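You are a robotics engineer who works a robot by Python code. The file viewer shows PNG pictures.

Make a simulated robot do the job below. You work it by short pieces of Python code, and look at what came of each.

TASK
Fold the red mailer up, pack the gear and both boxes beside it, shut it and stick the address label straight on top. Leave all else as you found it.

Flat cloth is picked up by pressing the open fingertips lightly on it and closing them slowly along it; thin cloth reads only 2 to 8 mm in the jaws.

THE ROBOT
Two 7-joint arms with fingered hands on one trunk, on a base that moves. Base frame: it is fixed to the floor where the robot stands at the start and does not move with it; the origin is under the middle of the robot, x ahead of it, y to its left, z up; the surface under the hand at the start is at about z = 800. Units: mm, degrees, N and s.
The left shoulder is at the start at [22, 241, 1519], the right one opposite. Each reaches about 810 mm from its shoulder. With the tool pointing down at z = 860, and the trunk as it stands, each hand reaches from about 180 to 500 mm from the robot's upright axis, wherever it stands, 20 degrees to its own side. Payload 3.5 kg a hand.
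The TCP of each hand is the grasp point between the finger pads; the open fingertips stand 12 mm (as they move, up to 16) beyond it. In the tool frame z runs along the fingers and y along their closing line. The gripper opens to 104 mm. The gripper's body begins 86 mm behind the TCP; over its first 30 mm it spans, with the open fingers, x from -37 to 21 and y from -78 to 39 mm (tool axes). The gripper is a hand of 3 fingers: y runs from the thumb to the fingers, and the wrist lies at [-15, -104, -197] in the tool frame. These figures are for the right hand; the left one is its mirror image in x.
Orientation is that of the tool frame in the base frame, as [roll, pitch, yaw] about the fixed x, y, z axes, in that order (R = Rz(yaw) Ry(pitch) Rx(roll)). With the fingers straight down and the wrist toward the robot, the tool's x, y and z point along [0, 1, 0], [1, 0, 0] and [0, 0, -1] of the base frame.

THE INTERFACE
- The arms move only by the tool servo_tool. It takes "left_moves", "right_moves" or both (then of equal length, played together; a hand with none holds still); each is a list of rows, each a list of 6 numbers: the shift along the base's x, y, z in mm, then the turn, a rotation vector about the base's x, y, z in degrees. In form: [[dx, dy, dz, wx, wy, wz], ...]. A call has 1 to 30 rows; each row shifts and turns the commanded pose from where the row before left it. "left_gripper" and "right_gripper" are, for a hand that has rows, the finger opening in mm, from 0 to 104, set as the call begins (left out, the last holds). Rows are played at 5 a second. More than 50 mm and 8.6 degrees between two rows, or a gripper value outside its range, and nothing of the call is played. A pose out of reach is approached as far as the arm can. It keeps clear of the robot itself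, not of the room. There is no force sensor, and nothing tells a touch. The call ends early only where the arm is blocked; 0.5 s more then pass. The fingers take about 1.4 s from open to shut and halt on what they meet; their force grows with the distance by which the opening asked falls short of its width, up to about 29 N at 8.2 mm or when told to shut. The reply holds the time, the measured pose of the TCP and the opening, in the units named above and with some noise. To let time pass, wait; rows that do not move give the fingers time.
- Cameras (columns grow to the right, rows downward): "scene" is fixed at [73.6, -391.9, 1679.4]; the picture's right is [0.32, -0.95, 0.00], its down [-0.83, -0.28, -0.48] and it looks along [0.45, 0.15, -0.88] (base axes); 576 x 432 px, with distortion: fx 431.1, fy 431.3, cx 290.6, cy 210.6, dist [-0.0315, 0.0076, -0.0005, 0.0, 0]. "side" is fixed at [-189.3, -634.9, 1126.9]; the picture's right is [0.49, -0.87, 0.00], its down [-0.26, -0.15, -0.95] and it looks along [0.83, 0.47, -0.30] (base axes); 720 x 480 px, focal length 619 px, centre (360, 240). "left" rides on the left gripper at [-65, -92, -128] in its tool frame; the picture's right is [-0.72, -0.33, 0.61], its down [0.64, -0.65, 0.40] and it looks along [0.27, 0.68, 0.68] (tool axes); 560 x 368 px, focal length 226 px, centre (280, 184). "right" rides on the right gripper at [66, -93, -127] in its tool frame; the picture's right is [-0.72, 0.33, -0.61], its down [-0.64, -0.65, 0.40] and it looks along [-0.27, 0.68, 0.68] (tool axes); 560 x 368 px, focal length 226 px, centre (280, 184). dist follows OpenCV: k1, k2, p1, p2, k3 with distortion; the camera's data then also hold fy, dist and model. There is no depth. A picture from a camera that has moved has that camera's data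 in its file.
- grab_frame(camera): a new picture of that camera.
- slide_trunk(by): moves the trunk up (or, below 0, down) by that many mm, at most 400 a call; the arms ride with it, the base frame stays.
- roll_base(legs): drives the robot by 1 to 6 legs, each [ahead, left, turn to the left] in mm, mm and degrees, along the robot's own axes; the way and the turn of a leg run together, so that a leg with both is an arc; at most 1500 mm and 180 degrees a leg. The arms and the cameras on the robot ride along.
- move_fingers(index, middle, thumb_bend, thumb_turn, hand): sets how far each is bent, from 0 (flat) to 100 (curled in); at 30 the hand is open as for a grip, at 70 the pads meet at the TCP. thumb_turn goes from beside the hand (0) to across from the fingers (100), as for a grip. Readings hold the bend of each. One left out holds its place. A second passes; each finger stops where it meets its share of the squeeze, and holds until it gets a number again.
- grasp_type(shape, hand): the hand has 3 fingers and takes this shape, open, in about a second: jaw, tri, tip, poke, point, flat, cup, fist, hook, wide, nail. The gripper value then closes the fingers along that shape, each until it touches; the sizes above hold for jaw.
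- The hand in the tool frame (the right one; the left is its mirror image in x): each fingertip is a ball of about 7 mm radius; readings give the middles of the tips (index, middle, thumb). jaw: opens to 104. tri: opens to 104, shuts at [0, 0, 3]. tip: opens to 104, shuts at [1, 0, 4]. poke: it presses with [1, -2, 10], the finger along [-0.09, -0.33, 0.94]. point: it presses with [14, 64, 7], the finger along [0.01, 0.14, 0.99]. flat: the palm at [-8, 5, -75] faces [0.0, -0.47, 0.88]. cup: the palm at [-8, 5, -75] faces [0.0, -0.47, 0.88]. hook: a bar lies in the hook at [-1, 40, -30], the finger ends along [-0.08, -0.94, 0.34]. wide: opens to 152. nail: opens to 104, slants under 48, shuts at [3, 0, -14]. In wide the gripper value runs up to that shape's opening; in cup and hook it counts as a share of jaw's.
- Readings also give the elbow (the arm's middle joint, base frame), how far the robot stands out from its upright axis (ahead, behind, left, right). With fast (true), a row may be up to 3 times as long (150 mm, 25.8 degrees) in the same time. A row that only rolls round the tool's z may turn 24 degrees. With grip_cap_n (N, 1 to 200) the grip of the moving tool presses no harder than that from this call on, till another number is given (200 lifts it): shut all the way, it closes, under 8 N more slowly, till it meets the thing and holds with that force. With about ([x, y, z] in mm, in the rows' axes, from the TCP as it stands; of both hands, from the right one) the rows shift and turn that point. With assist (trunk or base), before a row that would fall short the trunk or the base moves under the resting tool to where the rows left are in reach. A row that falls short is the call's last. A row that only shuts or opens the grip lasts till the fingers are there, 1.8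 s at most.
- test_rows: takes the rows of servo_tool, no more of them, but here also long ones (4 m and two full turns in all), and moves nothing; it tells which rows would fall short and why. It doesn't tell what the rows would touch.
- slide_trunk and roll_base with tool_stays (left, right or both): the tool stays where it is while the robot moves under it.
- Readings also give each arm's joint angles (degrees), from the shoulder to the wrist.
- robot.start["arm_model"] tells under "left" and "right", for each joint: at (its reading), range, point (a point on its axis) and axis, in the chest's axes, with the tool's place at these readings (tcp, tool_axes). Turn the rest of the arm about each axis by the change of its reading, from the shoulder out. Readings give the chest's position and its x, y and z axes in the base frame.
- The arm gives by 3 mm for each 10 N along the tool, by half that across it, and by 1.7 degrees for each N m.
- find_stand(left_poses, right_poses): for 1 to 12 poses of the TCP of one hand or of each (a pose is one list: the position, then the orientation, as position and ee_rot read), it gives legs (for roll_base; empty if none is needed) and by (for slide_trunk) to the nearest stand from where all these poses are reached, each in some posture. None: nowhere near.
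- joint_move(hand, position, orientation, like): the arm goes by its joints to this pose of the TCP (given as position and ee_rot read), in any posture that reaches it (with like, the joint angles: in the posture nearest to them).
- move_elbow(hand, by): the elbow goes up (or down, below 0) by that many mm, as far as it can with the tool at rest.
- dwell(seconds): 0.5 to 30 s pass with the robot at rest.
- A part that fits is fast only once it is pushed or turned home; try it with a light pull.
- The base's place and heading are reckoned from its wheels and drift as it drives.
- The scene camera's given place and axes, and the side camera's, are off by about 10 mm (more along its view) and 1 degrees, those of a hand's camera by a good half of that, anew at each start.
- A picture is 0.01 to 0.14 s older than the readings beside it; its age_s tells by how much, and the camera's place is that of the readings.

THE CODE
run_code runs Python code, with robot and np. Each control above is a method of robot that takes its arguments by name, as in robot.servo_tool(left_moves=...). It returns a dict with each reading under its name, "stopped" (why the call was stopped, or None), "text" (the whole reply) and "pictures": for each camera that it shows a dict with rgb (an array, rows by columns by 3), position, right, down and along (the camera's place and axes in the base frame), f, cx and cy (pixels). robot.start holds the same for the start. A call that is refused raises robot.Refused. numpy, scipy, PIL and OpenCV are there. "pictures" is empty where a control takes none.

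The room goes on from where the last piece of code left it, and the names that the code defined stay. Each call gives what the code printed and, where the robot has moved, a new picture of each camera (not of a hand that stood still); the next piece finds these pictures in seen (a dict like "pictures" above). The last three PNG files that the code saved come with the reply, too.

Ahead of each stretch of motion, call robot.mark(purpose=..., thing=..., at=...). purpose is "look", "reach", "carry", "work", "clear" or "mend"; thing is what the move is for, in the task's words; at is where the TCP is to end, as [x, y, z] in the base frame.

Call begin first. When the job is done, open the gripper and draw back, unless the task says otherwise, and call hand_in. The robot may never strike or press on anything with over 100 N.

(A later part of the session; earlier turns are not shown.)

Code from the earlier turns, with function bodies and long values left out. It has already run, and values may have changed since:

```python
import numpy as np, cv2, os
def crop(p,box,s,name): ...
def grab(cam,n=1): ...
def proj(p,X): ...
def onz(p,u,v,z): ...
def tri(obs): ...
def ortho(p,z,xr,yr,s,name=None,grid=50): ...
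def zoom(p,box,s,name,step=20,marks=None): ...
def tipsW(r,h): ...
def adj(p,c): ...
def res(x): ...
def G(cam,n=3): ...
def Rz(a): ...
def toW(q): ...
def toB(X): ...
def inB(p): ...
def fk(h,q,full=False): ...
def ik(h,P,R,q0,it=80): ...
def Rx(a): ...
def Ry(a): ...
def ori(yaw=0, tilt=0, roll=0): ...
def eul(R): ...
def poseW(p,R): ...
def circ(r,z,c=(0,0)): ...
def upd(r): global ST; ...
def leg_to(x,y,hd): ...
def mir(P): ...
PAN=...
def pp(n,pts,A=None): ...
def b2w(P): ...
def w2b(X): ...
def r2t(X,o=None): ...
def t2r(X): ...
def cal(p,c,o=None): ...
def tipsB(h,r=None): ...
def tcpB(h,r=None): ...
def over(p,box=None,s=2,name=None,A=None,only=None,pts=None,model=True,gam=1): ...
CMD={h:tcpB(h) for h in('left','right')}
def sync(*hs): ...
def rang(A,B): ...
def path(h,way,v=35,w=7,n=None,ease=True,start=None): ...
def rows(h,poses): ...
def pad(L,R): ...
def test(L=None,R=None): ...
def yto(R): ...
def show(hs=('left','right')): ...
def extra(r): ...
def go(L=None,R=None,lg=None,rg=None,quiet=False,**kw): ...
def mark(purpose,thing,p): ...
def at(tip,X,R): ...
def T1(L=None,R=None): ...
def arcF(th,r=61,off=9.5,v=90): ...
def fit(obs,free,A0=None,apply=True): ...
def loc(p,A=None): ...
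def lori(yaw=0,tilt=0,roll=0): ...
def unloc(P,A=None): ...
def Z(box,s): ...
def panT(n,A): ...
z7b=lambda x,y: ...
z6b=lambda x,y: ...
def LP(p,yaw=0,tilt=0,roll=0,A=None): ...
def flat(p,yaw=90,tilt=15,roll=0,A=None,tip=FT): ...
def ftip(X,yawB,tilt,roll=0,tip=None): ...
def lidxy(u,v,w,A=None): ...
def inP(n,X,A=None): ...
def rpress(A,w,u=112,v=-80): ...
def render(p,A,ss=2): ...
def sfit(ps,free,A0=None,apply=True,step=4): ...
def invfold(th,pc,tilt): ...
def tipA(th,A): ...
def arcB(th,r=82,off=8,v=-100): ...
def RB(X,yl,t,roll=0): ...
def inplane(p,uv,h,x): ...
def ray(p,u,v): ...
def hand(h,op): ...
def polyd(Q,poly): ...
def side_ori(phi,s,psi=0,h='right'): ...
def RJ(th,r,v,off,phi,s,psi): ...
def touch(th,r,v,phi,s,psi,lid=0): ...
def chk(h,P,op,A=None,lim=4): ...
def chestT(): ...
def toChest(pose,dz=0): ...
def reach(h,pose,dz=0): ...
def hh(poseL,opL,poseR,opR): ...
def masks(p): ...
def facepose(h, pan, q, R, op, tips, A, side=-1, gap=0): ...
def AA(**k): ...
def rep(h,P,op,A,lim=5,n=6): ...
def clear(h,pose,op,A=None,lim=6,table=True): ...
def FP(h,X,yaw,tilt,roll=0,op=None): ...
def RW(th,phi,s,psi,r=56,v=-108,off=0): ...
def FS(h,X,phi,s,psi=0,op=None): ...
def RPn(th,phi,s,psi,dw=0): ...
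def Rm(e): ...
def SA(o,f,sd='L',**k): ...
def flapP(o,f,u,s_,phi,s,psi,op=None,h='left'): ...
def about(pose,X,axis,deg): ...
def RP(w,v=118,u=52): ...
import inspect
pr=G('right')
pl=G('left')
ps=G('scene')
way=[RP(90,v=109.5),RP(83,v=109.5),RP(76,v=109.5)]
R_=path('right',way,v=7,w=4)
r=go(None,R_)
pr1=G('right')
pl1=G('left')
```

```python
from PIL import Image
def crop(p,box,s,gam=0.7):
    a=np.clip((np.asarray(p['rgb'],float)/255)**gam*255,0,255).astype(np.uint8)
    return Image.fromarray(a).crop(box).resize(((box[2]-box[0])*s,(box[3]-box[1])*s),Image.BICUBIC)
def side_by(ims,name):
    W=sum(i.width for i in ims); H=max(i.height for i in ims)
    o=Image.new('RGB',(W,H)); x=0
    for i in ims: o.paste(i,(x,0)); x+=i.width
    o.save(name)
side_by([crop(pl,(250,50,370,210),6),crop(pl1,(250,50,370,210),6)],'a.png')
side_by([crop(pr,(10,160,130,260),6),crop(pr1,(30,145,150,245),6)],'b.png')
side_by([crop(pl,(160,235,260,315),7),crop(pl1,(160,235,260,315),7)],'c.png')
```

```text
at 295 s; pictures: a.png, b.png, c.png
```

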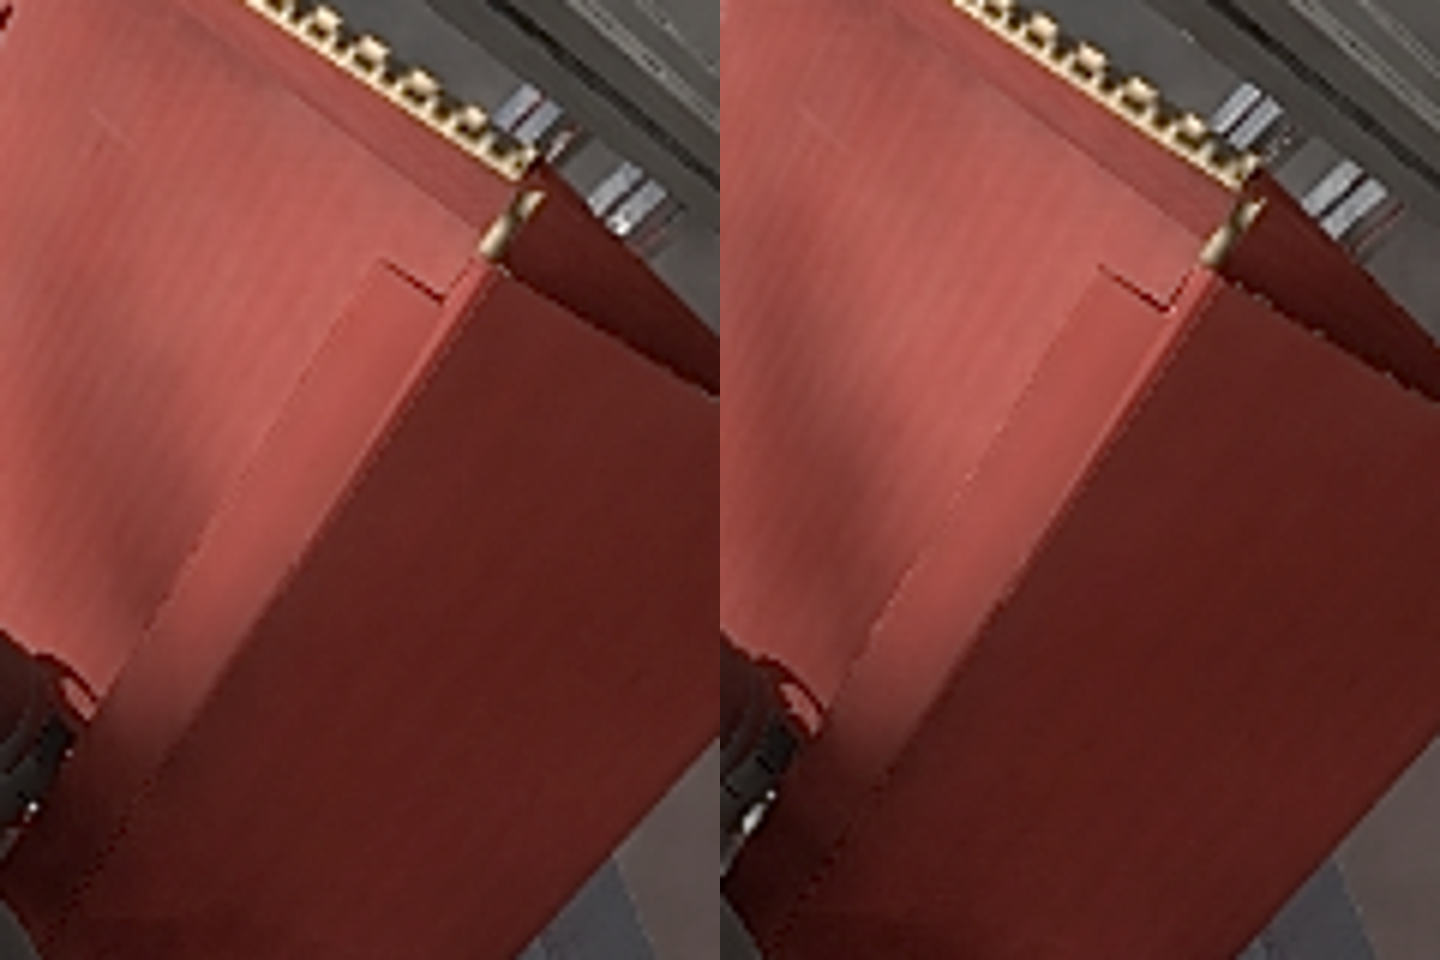

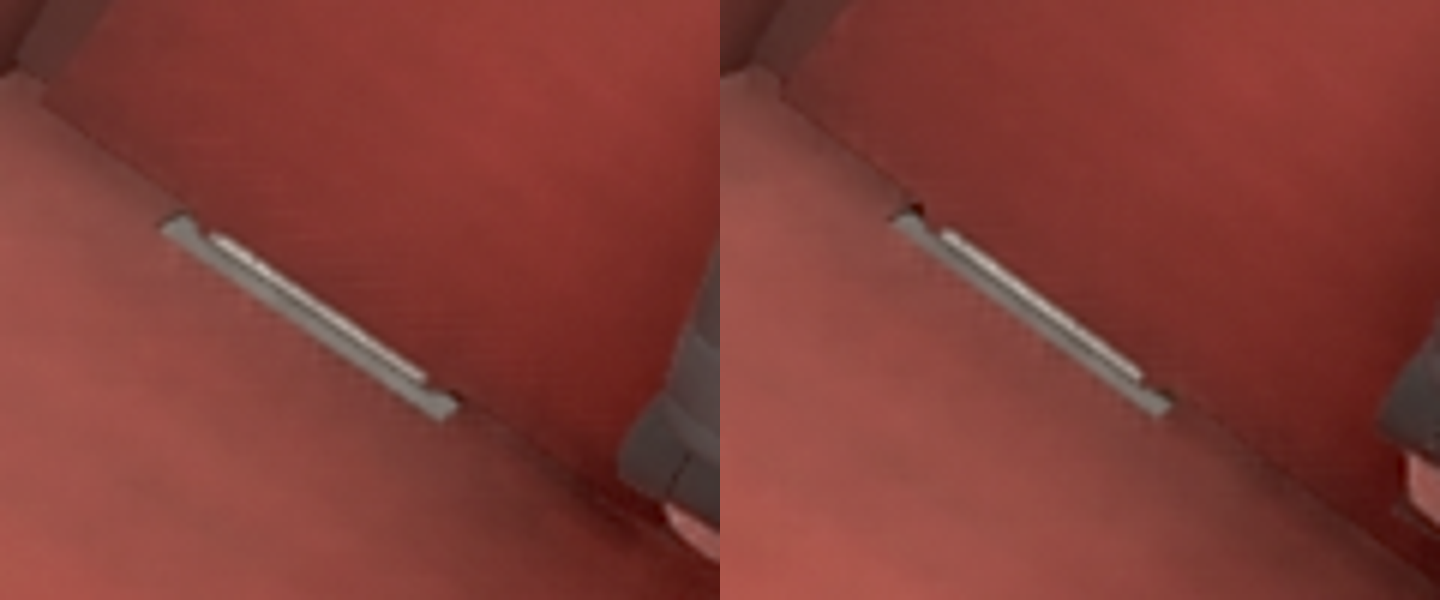

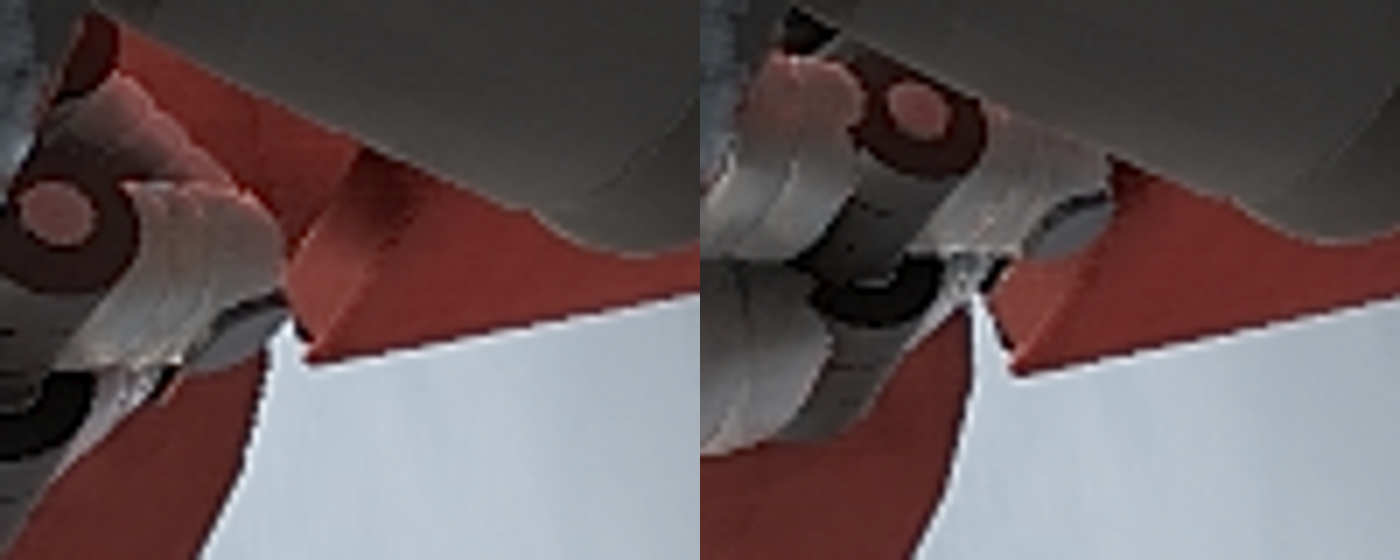

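```python
for k in ('F','B','eFL','eBL','oL','sL','iL','lid','dL','tuck'):
    print(k,PAN[k])
over(pr1,box=(0,50,300,300),s=4,name='r.png',gam=0.7); over(pl1,box=(180,20,420,320),s=4,name='l.png',gam=0.7)
```

```text
F ('base', (-80, 0), (0, 1, 0), [(-80, -123.5), (-155, -123.5), (-155, -10), (-145, 0), (-155, 10), (-155, 123.5), (-80, 123.5)])
B ('base', (80, 0), (0, -1, 0), [(80, -123.5), (155, -123.5), (155, 123.5), (80, 123.5)])
eFL ('F', (0, 123), (1, 0, 0), [(-83, 123), (-83, 195), (-87, 198.5), (-136.5, 198.5), (-149.5, 173), (-152.5, 123)])
eBL ('B', (0, 123), (1, 0, 0), [(83, 123), (83, 195), (87, 198.5), (136.5, 198.5), (149.5, 173), (152.5, 123)])
oL ('base', (0, 126.5), (1, 0, 0), [(-81, 126.5), (-81, 203), (81, 203), (81, 126.5)])
sL ('oL', (0, 203), (1, 0, 0), [(-77, 203), (-77, 209), (77, 209), (77, 203)])
iL ('sL', (0, 209), (1, 0, 0), [(-77, 209), (-73.5, 281.5), (-56, 281.5), (-56, 285), (-28, 285), (-28, 281.5), (28, 281.5), (28, 285), (56, 285), (56, 281.5), (73.5, 281.5), (77, 209)])
lid ('B', (155, 0), (0, -1, 0), [(155, -115.5), (309.5, -115.5), (309.5, 115.5), (155, 115.5)])
dL ('lid', (0, 115.5), (1, 0, 0), [(156.5, 115.5), (158.5, 127), (166, 141), (177, 153), (197, 168), (221, 181), (280, 181), (302, 115.5)])
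tuck ('lid', (309.5, 0), (0, -1, 0), [(309.5, -111), (361, -111), (374, -106), (379, -93), (379, 93), (374, 106), (361, 111), (309.5, 111)])
at 295 s; pictures: r.png, l.png
```

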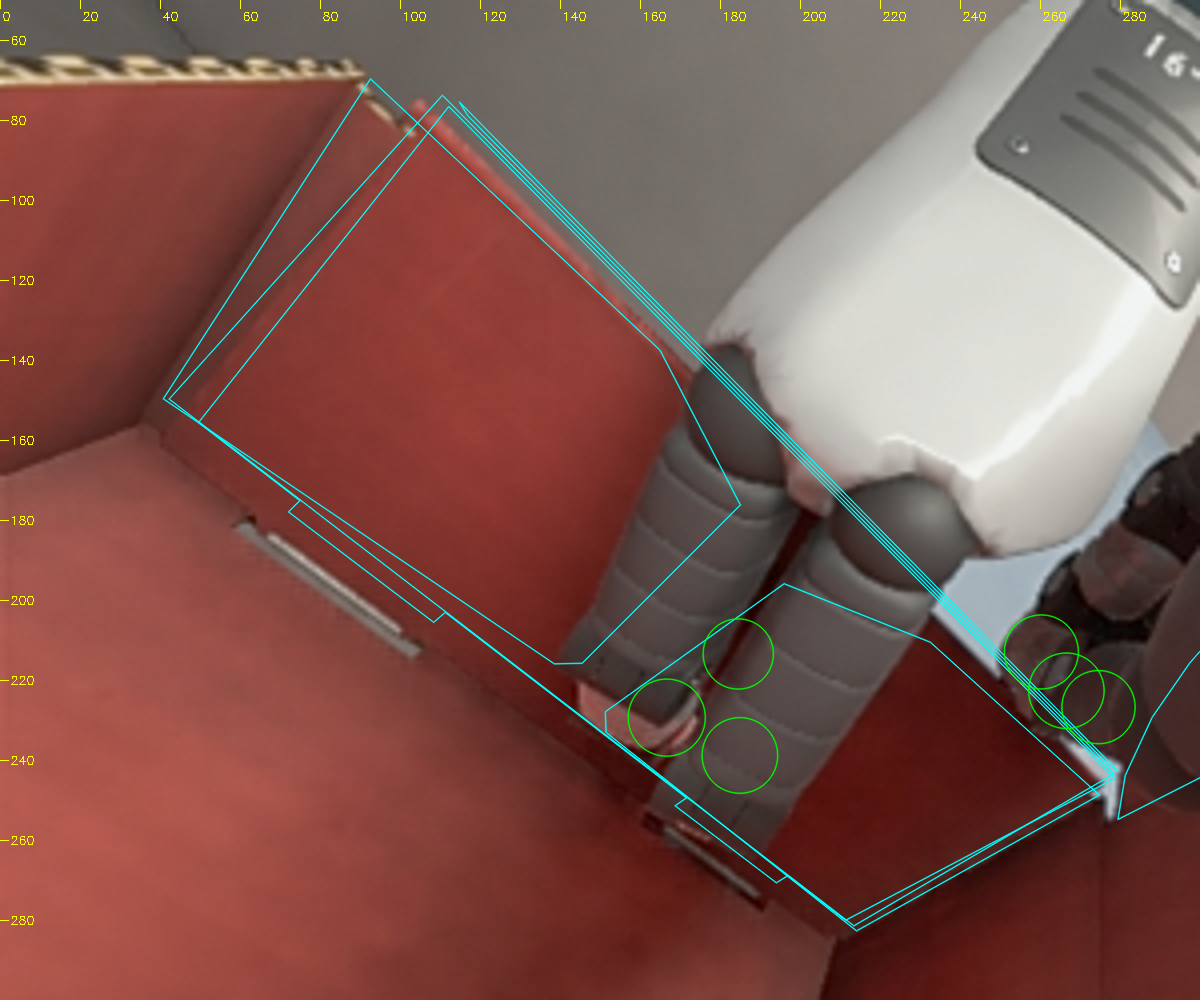

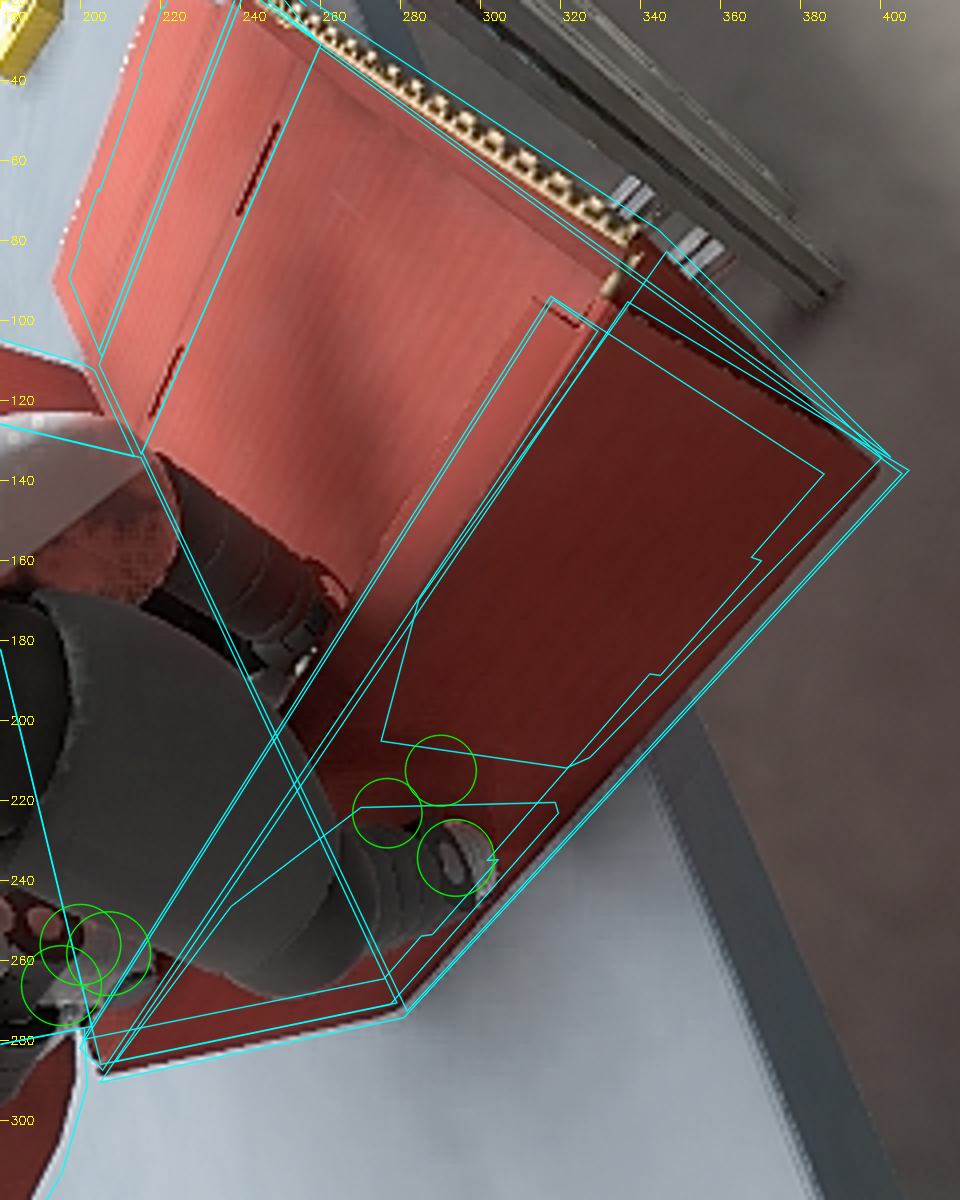

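```python
def rect(p,fn,xs,ys,gam=0.7,grid=None):
    X,Y=np.meshgrid(xs,ys)
    pts=np.array([loc(fn(x,y)) for x,y in zip(X.ravel(),Y.ravel())])
    uv=np.array([proj(p,q) for q in pts]) if False else None
    return pts
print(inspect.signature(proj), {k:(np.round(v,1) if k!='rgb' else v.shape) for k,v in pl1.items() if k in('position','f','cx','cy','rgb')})
print(np.round(unloc(np.array(pl1['position'])),1), np.round(unloc(np.array(pr1['position'])),1))
print(proj(pl1,loc([-77,120,80])))
try:
    print(proj(pl1,np.array([loc([-77,120,80]),loc([-77,121,80])])))
except Exception as e: print(e)
```

```text
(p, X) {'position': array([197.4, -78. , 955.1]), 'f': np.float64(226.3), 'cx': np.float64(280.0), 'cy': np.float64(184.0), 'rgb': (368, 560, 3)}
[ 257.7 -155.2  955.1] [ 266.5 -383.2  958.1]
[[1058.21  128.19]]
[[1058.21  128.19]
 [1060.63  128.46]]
at 295 s; pictures: none, as the robot has not moved
```

```python
def l2w(P):
    P=np.atleast_2d(np.array(P,float))
    o=np.array(b2w(loc([0,0,0]))); E=np.array([np.array(b2w(loc(e)))-o for e in np.eye(3)])
    return o+P@E
def w2l(P): return unloc(np.array(w2b(np.array(P,float))))
def rect(p,o,ex,ey,xr,yr,s=12,gam=0.7,step=5):
    from PIL import ImageDraw
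    xs=np.arange(xr[0],xr[1],1/s); ys=np.arange(yr[1],yr[0],-1/s)
    X,Y=np.meshgrid(xs,ys)
    P=np.array(o,float)+X.ravel()[:,None]*np.array(ex,float)+Y.ravel()[:,None]*np.array(ey,float)
    uv=proj(p,l2w(P)).reshape(X.shape+(2,)).astype(np.float32)
    a=np.clip((np.asarray(p['rgb'],float)/255)**gam*255,0,255).astype(np.uint8)
    im=Image.fromarray(cv2.remap(a,uv[...,0]-0.5,uv[...,1]-0.5,cv2.INTER_CUBIC)); d=ImageDraw.Draw(im)
    for x in np.arange(np.ceil(xr[0]/step)*step,xr[1],step):
        d.line([((x-xr[0])*s,0),((x-xr[0])*s,8)],fill='yellow'); d.text(((x-xr[0])*s+2,8),'%g'%x,fill='yellow')
        for y in np.arange(np.ceil(yr[0]/step)*step,yr[1],step): d.point(((x-xr[0])*s,(yr[1]-y)*s),fill='cyan')
    for y in np.arange(np.ceil(yr[0]/step)*step,yr[1],step):
        d.line([(0,(yr[1]-y)*s),(8,(yr[1]-y)*s)],fill='yellow'); d.text((10,(yr[1]-y)*s-5),'%g'%y,fill='yellow')
    return im
print(np.round(w2l(pl1['position']),1), np.round(w2l(pr1['position']),1))
pl1=G('left',8); pr1=G('right',8)
side_by([rect(p,[-77,0,0],[0,1,0],[0,0,1],(108,138),(62,97),s=20) for p in (pl,pl1)],'a.png')
side_by([rect(p,[77,0,0],[0,1,0],[0,0,1],(108,138),(62,97),s=20) for p in (pl,pl1)],'b.png')
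ims=[rect(p,[0,0,1.7],[1,0,0],[0,1,0],(-85,75),(100,135),s=9) for p in (pr,pr1)]
o=Image.new('RGB',(ims[0].width,ims[0].height*2)); o.paste(ims[0],(0,0)); o.paste(ims[1],(0,ims[0].height)); o.save('c.png')
```

```text
[-86.4 199.9 154.1] [-25.8 -20.  157.1]
at 295 s; pictures: a.png, b.png, c.png
```

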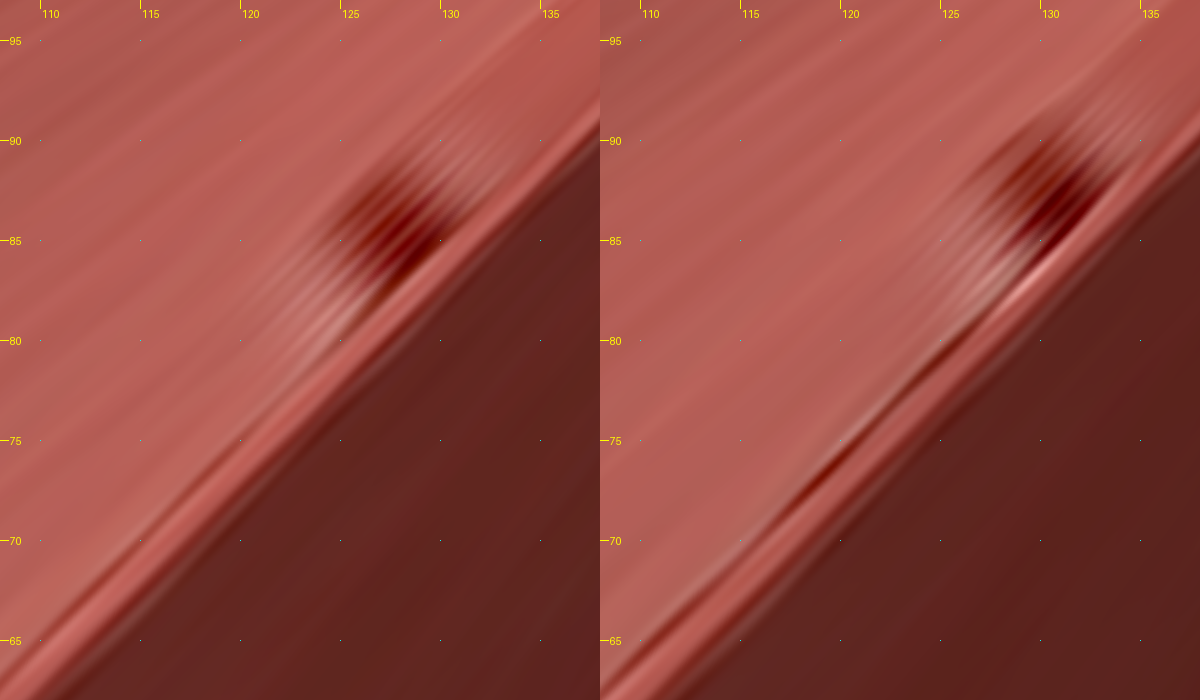

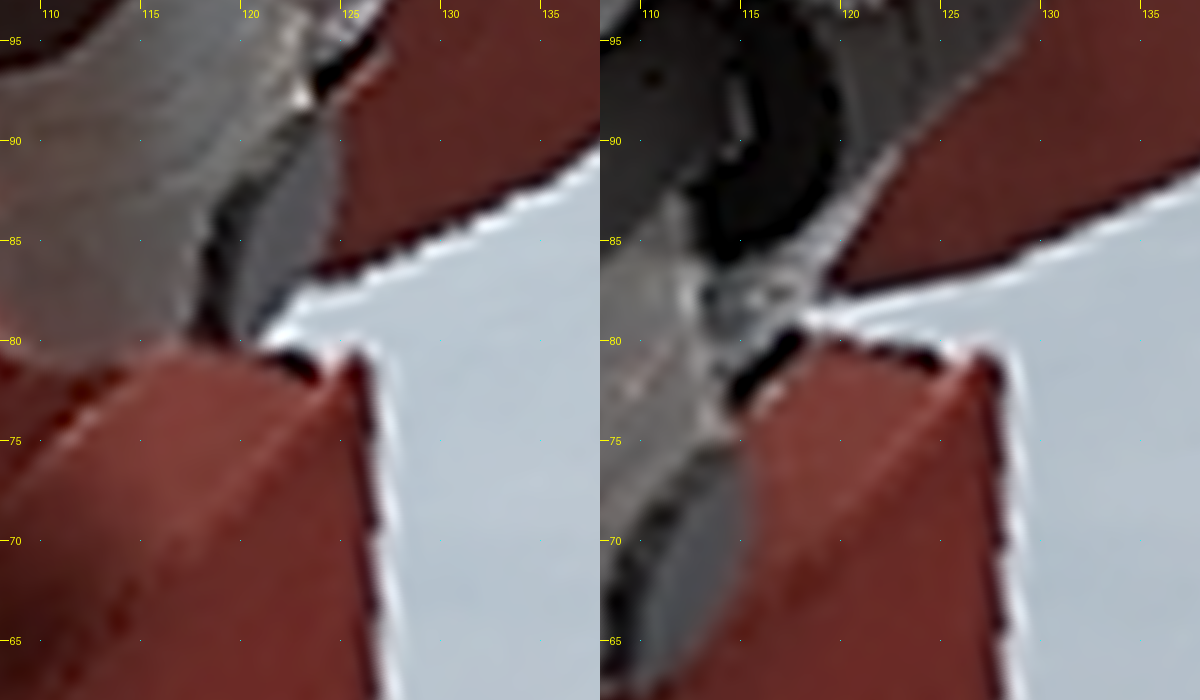

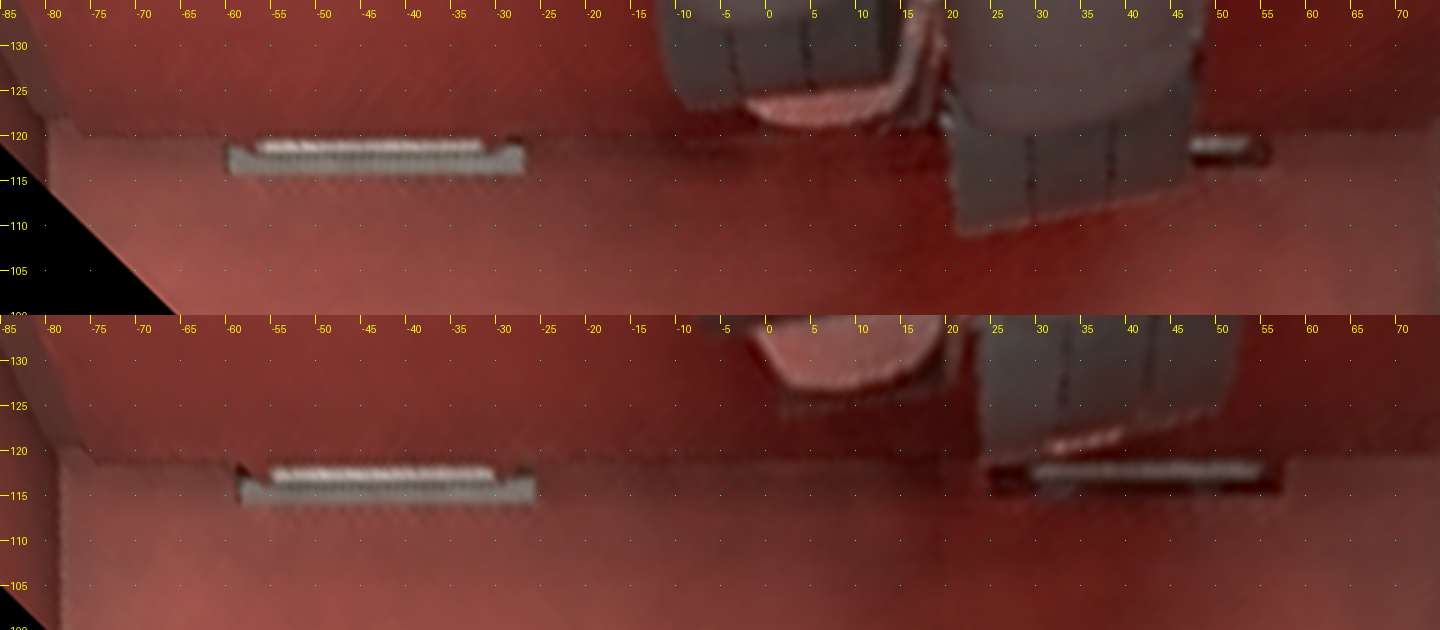

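```python
ims=[rect(pr1,[0,0,1.7],[1,0,0],[0,1,0],xr,(110,126),s=30,gam=g) for xr,g in (((-65,-20),0.7),((20,65),0.5))]
o=Image.new('RGB',(ims[0].width,ims[0].height*2)); o.paste(ims[0],(0,0)); o.paste(ims[1],(0,ims[0].height)); o.save('c.png')
crop(pr1,(50,170,115,222),18).save('a.png')
crop(pr1,(150,245,205,285),20,0.5).save('b.png')
```

```text
at 295 s; pictures: c.png, a.png, b.png
```

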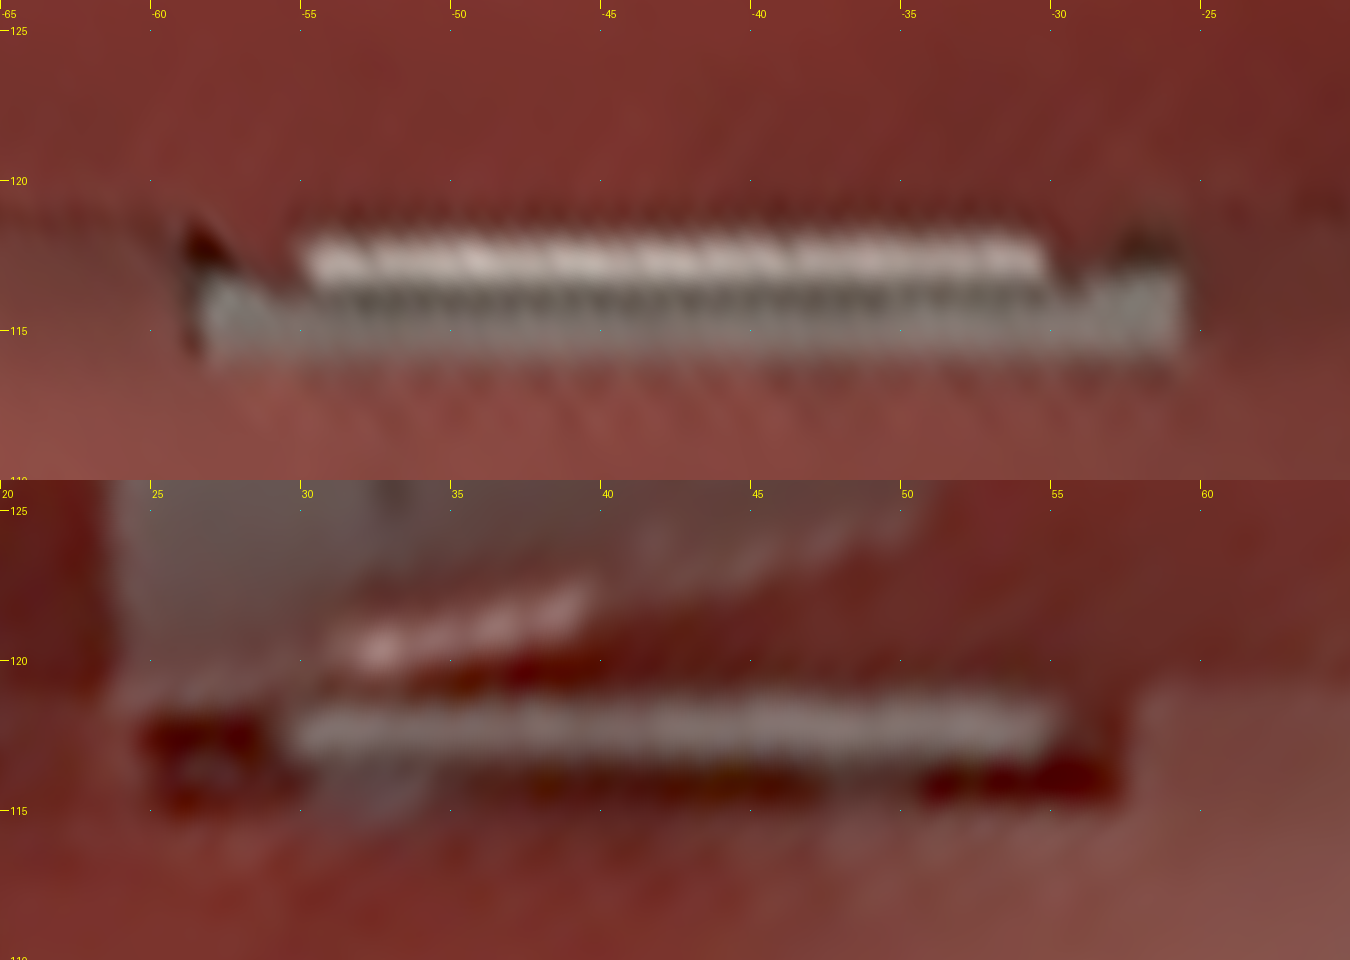

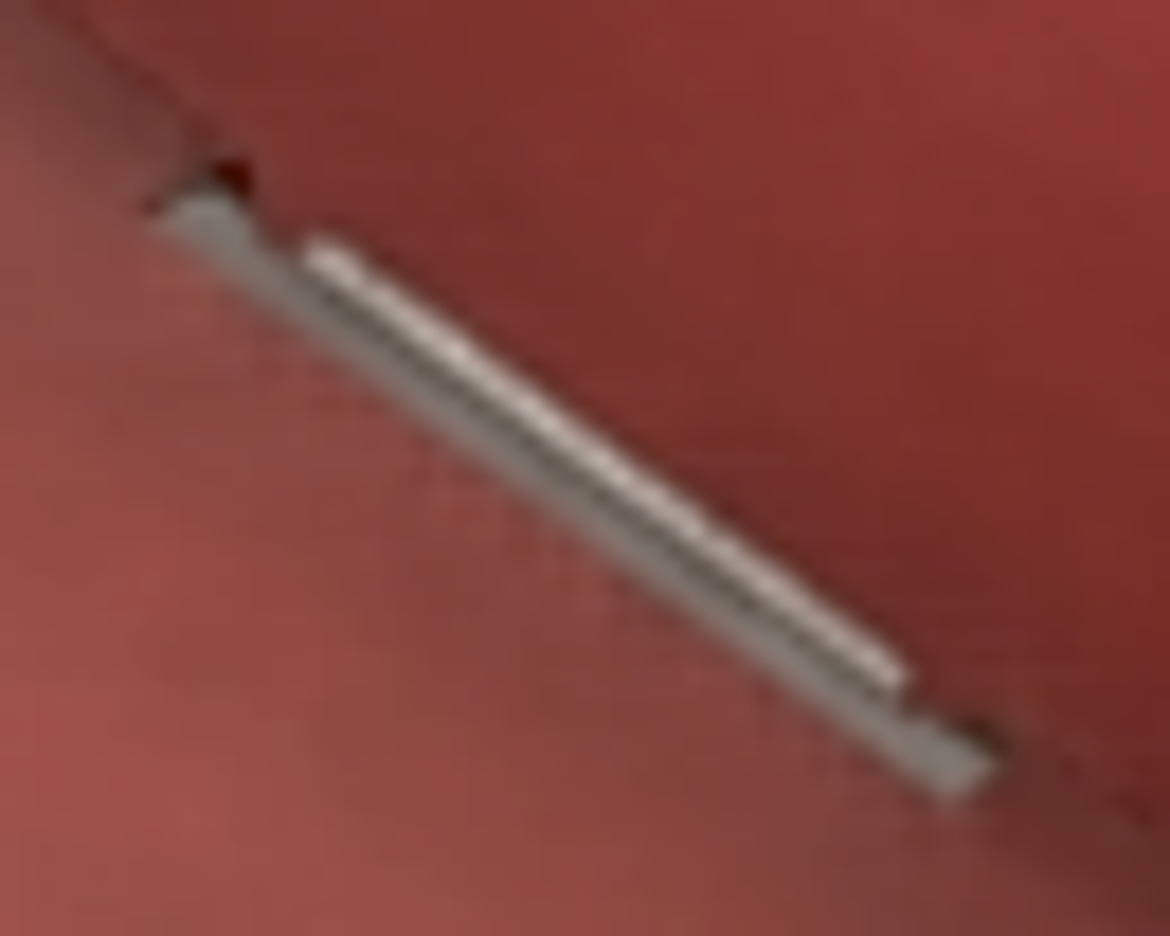

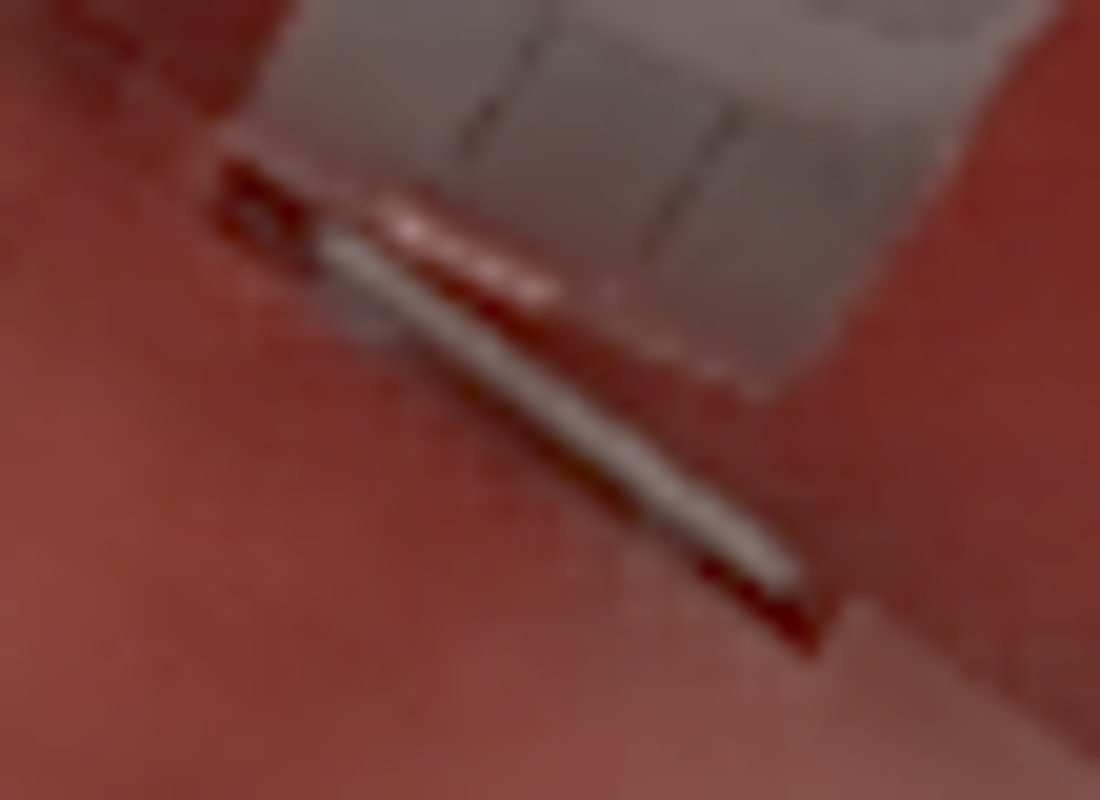

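```python
mark('work','red mailer: left inner wall',CMD['left'][0])
r=robot.servo_tool(left_moves=[[0]*6]*3,left_gripper=0,grip_cap_n=3); upd(r); show()
def tabs(p,name='c.png'):
    ims=[rect(p,[0,0,1.7],[1,0,0],[0,1,0],xr,(108,126),s=24,gam=g) for xr,g in (((-65,-20),0.7),((20,65),0.5))]
    o=Image.new('RGB',(ims[0].width,ims[0].height*2)); o.paste(ims[0],(0,0)); o.paste(ims[1],(0,ims[0].height)); o.save(name)
pl2=G('left',6); pr2=G('right',6); tabs(pr2)
side_by([crop(pl1,(270,60,370,160),7),crop(pl2,(270,60,370,160),7)],'a.png')
for h in ('left','right'):
    print(h,[np.round(unloc(np.array(t)),1) for t in tipsB(h)])
```

```text
left tcp [-88.42 155.83  36.9 ] ytr [-80.88  -8.3   17.59] err [ 1.87 -0.62  1.9 ] 0.5 open 8.0 q [40.7, 54.6, -80.8, 120.1, -145.1, 44.4, 165.8]
   tips [[-90.6, 144.4, 29.7], [-76.0, 148.0, 35.2], [-89.5, 167.4, 35.8]] tool [[-5.5, 11.9, 4.1], [10.4, 9.8, 3.6], [-0.1, -11.3, 2.9]] [66.0, 67.0, 67.0, 100.0]
right tcp [-49.33 156.88  89.1 ] ytr [ 99.54  25.54 -10.21] err [-0.04  0.41  7.04] 0.65 open 0.0 q [32.3, 2.0, -53.6, 78.5, 71.6, -48.3, -66.3]
   tips [[-56.6, 161.5, 85.8], [-41.6, 160.3, 88.2], [-49.3, 156.4, 87.1]] tool [[7.3, 3.8, 4.2], [-7.8, 1.5, 3.1], [0.3, -1.3, 1.6]] [70.0, 72.0, 74.0, 100.0]
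chest [-400.43  -10.31  486.7 ] pitch 4.0 t 296.9
left [array([  8.7, 110.1,  29.7]), array([ 23.7, 111.4,  35.2]), array([ 13.5, 132.7,  35.8])]
right [array([ 45. , 121.6,  85.8]), array([ 59.7, 118. ,  88.2]), array([ 51.5, 115.4,  87.1])]
at 297 s; pictures: scene, side, c.png, a.png
```

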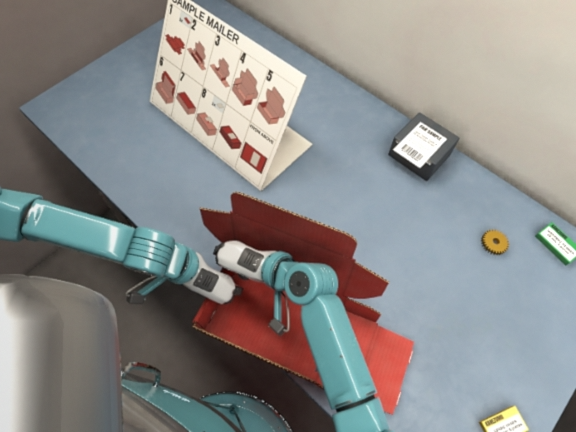

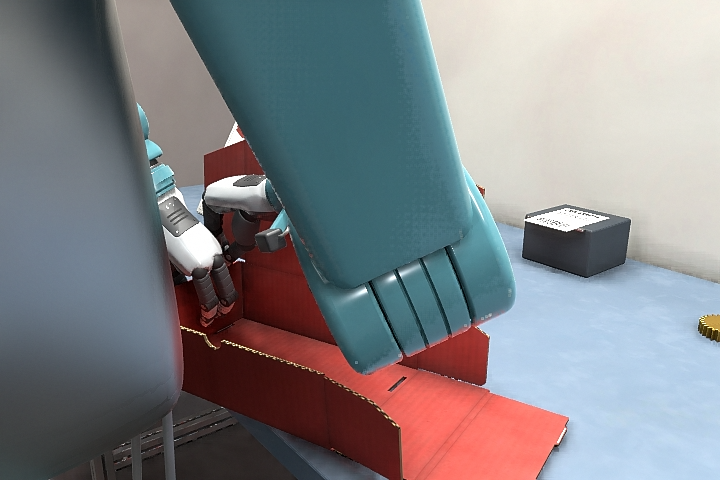

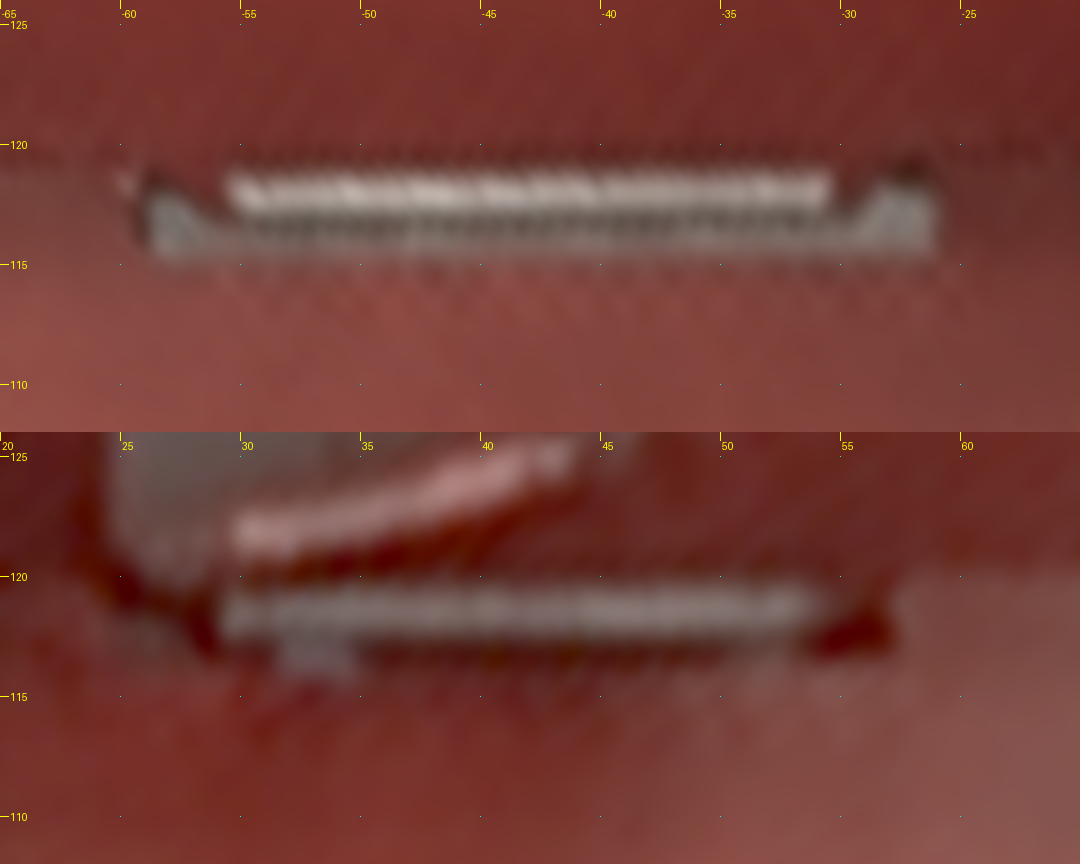

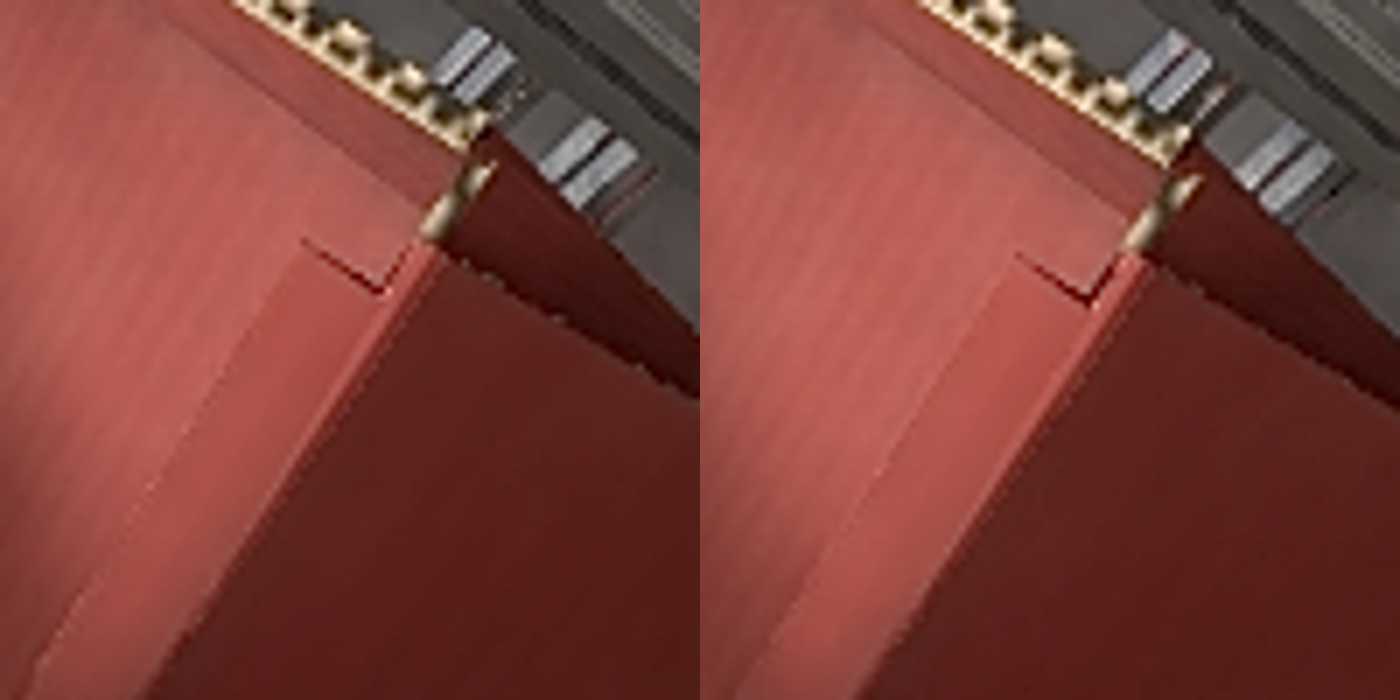

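```python
R_=path('right',[RP(71.5,v=109.5)],v=2.5,w=4)
mark('work','red mailer: left inner wall top',R_[-1][0])
r=go(None,R_)
pl3=G('left',6); pr3=G('right',6); tabs(pr3)
side_by([crop(pl2,(270,60,370,160),7),crop(pl3,(270,60,370,160),7)],'a.png')
side_by([rect(p,[77,0,0],[0,1,0],[0,0,1],(108,138),(62,97),s=15) for p in (pl1,pl2,pl3)],'b.png')
for h in ('left','right'):
    print(h,[np.round(unloc(np.array(t)),1) for t in tipsB(h)])
```

```text
right tcp [-49.62 158.56  88.4 ] ytr [ 99.55  25.83 -10.34] err [-0.33  2.09 10.84] 0.92 open 0.0 q [32.1, 1.9, -53.6, 78.2, 71.9, -48.0, -66.9]
   tips [[-56.7, 164.9, 84.7], [-39.6, 161.4, 88.0], [-47.7, 159.0, 87.0]] tool [[7.0, 5.1, 5.4], [-10.0, 0.8, 2.7], [-1.7, -0.5, 1.7]] [67.0, 72.0, 73.0, 100.0]
chest [-398.95   -9.14  486.5 ] pitch 4.0 t 297.9
left [array([  9.9, 110.3,  28.1]), array([ 24.9, 111.6,  33.7]), array([ 14.7, 132.9,  34.3])]
right [array([ 45.5, 125. ,  84.7]), array([ 61.8, 118.8,  88. ]), array([ 53.5, 117.8,  87. ])]
at 298 s; pictures: scene, side, c.png, a.png, b.png
```

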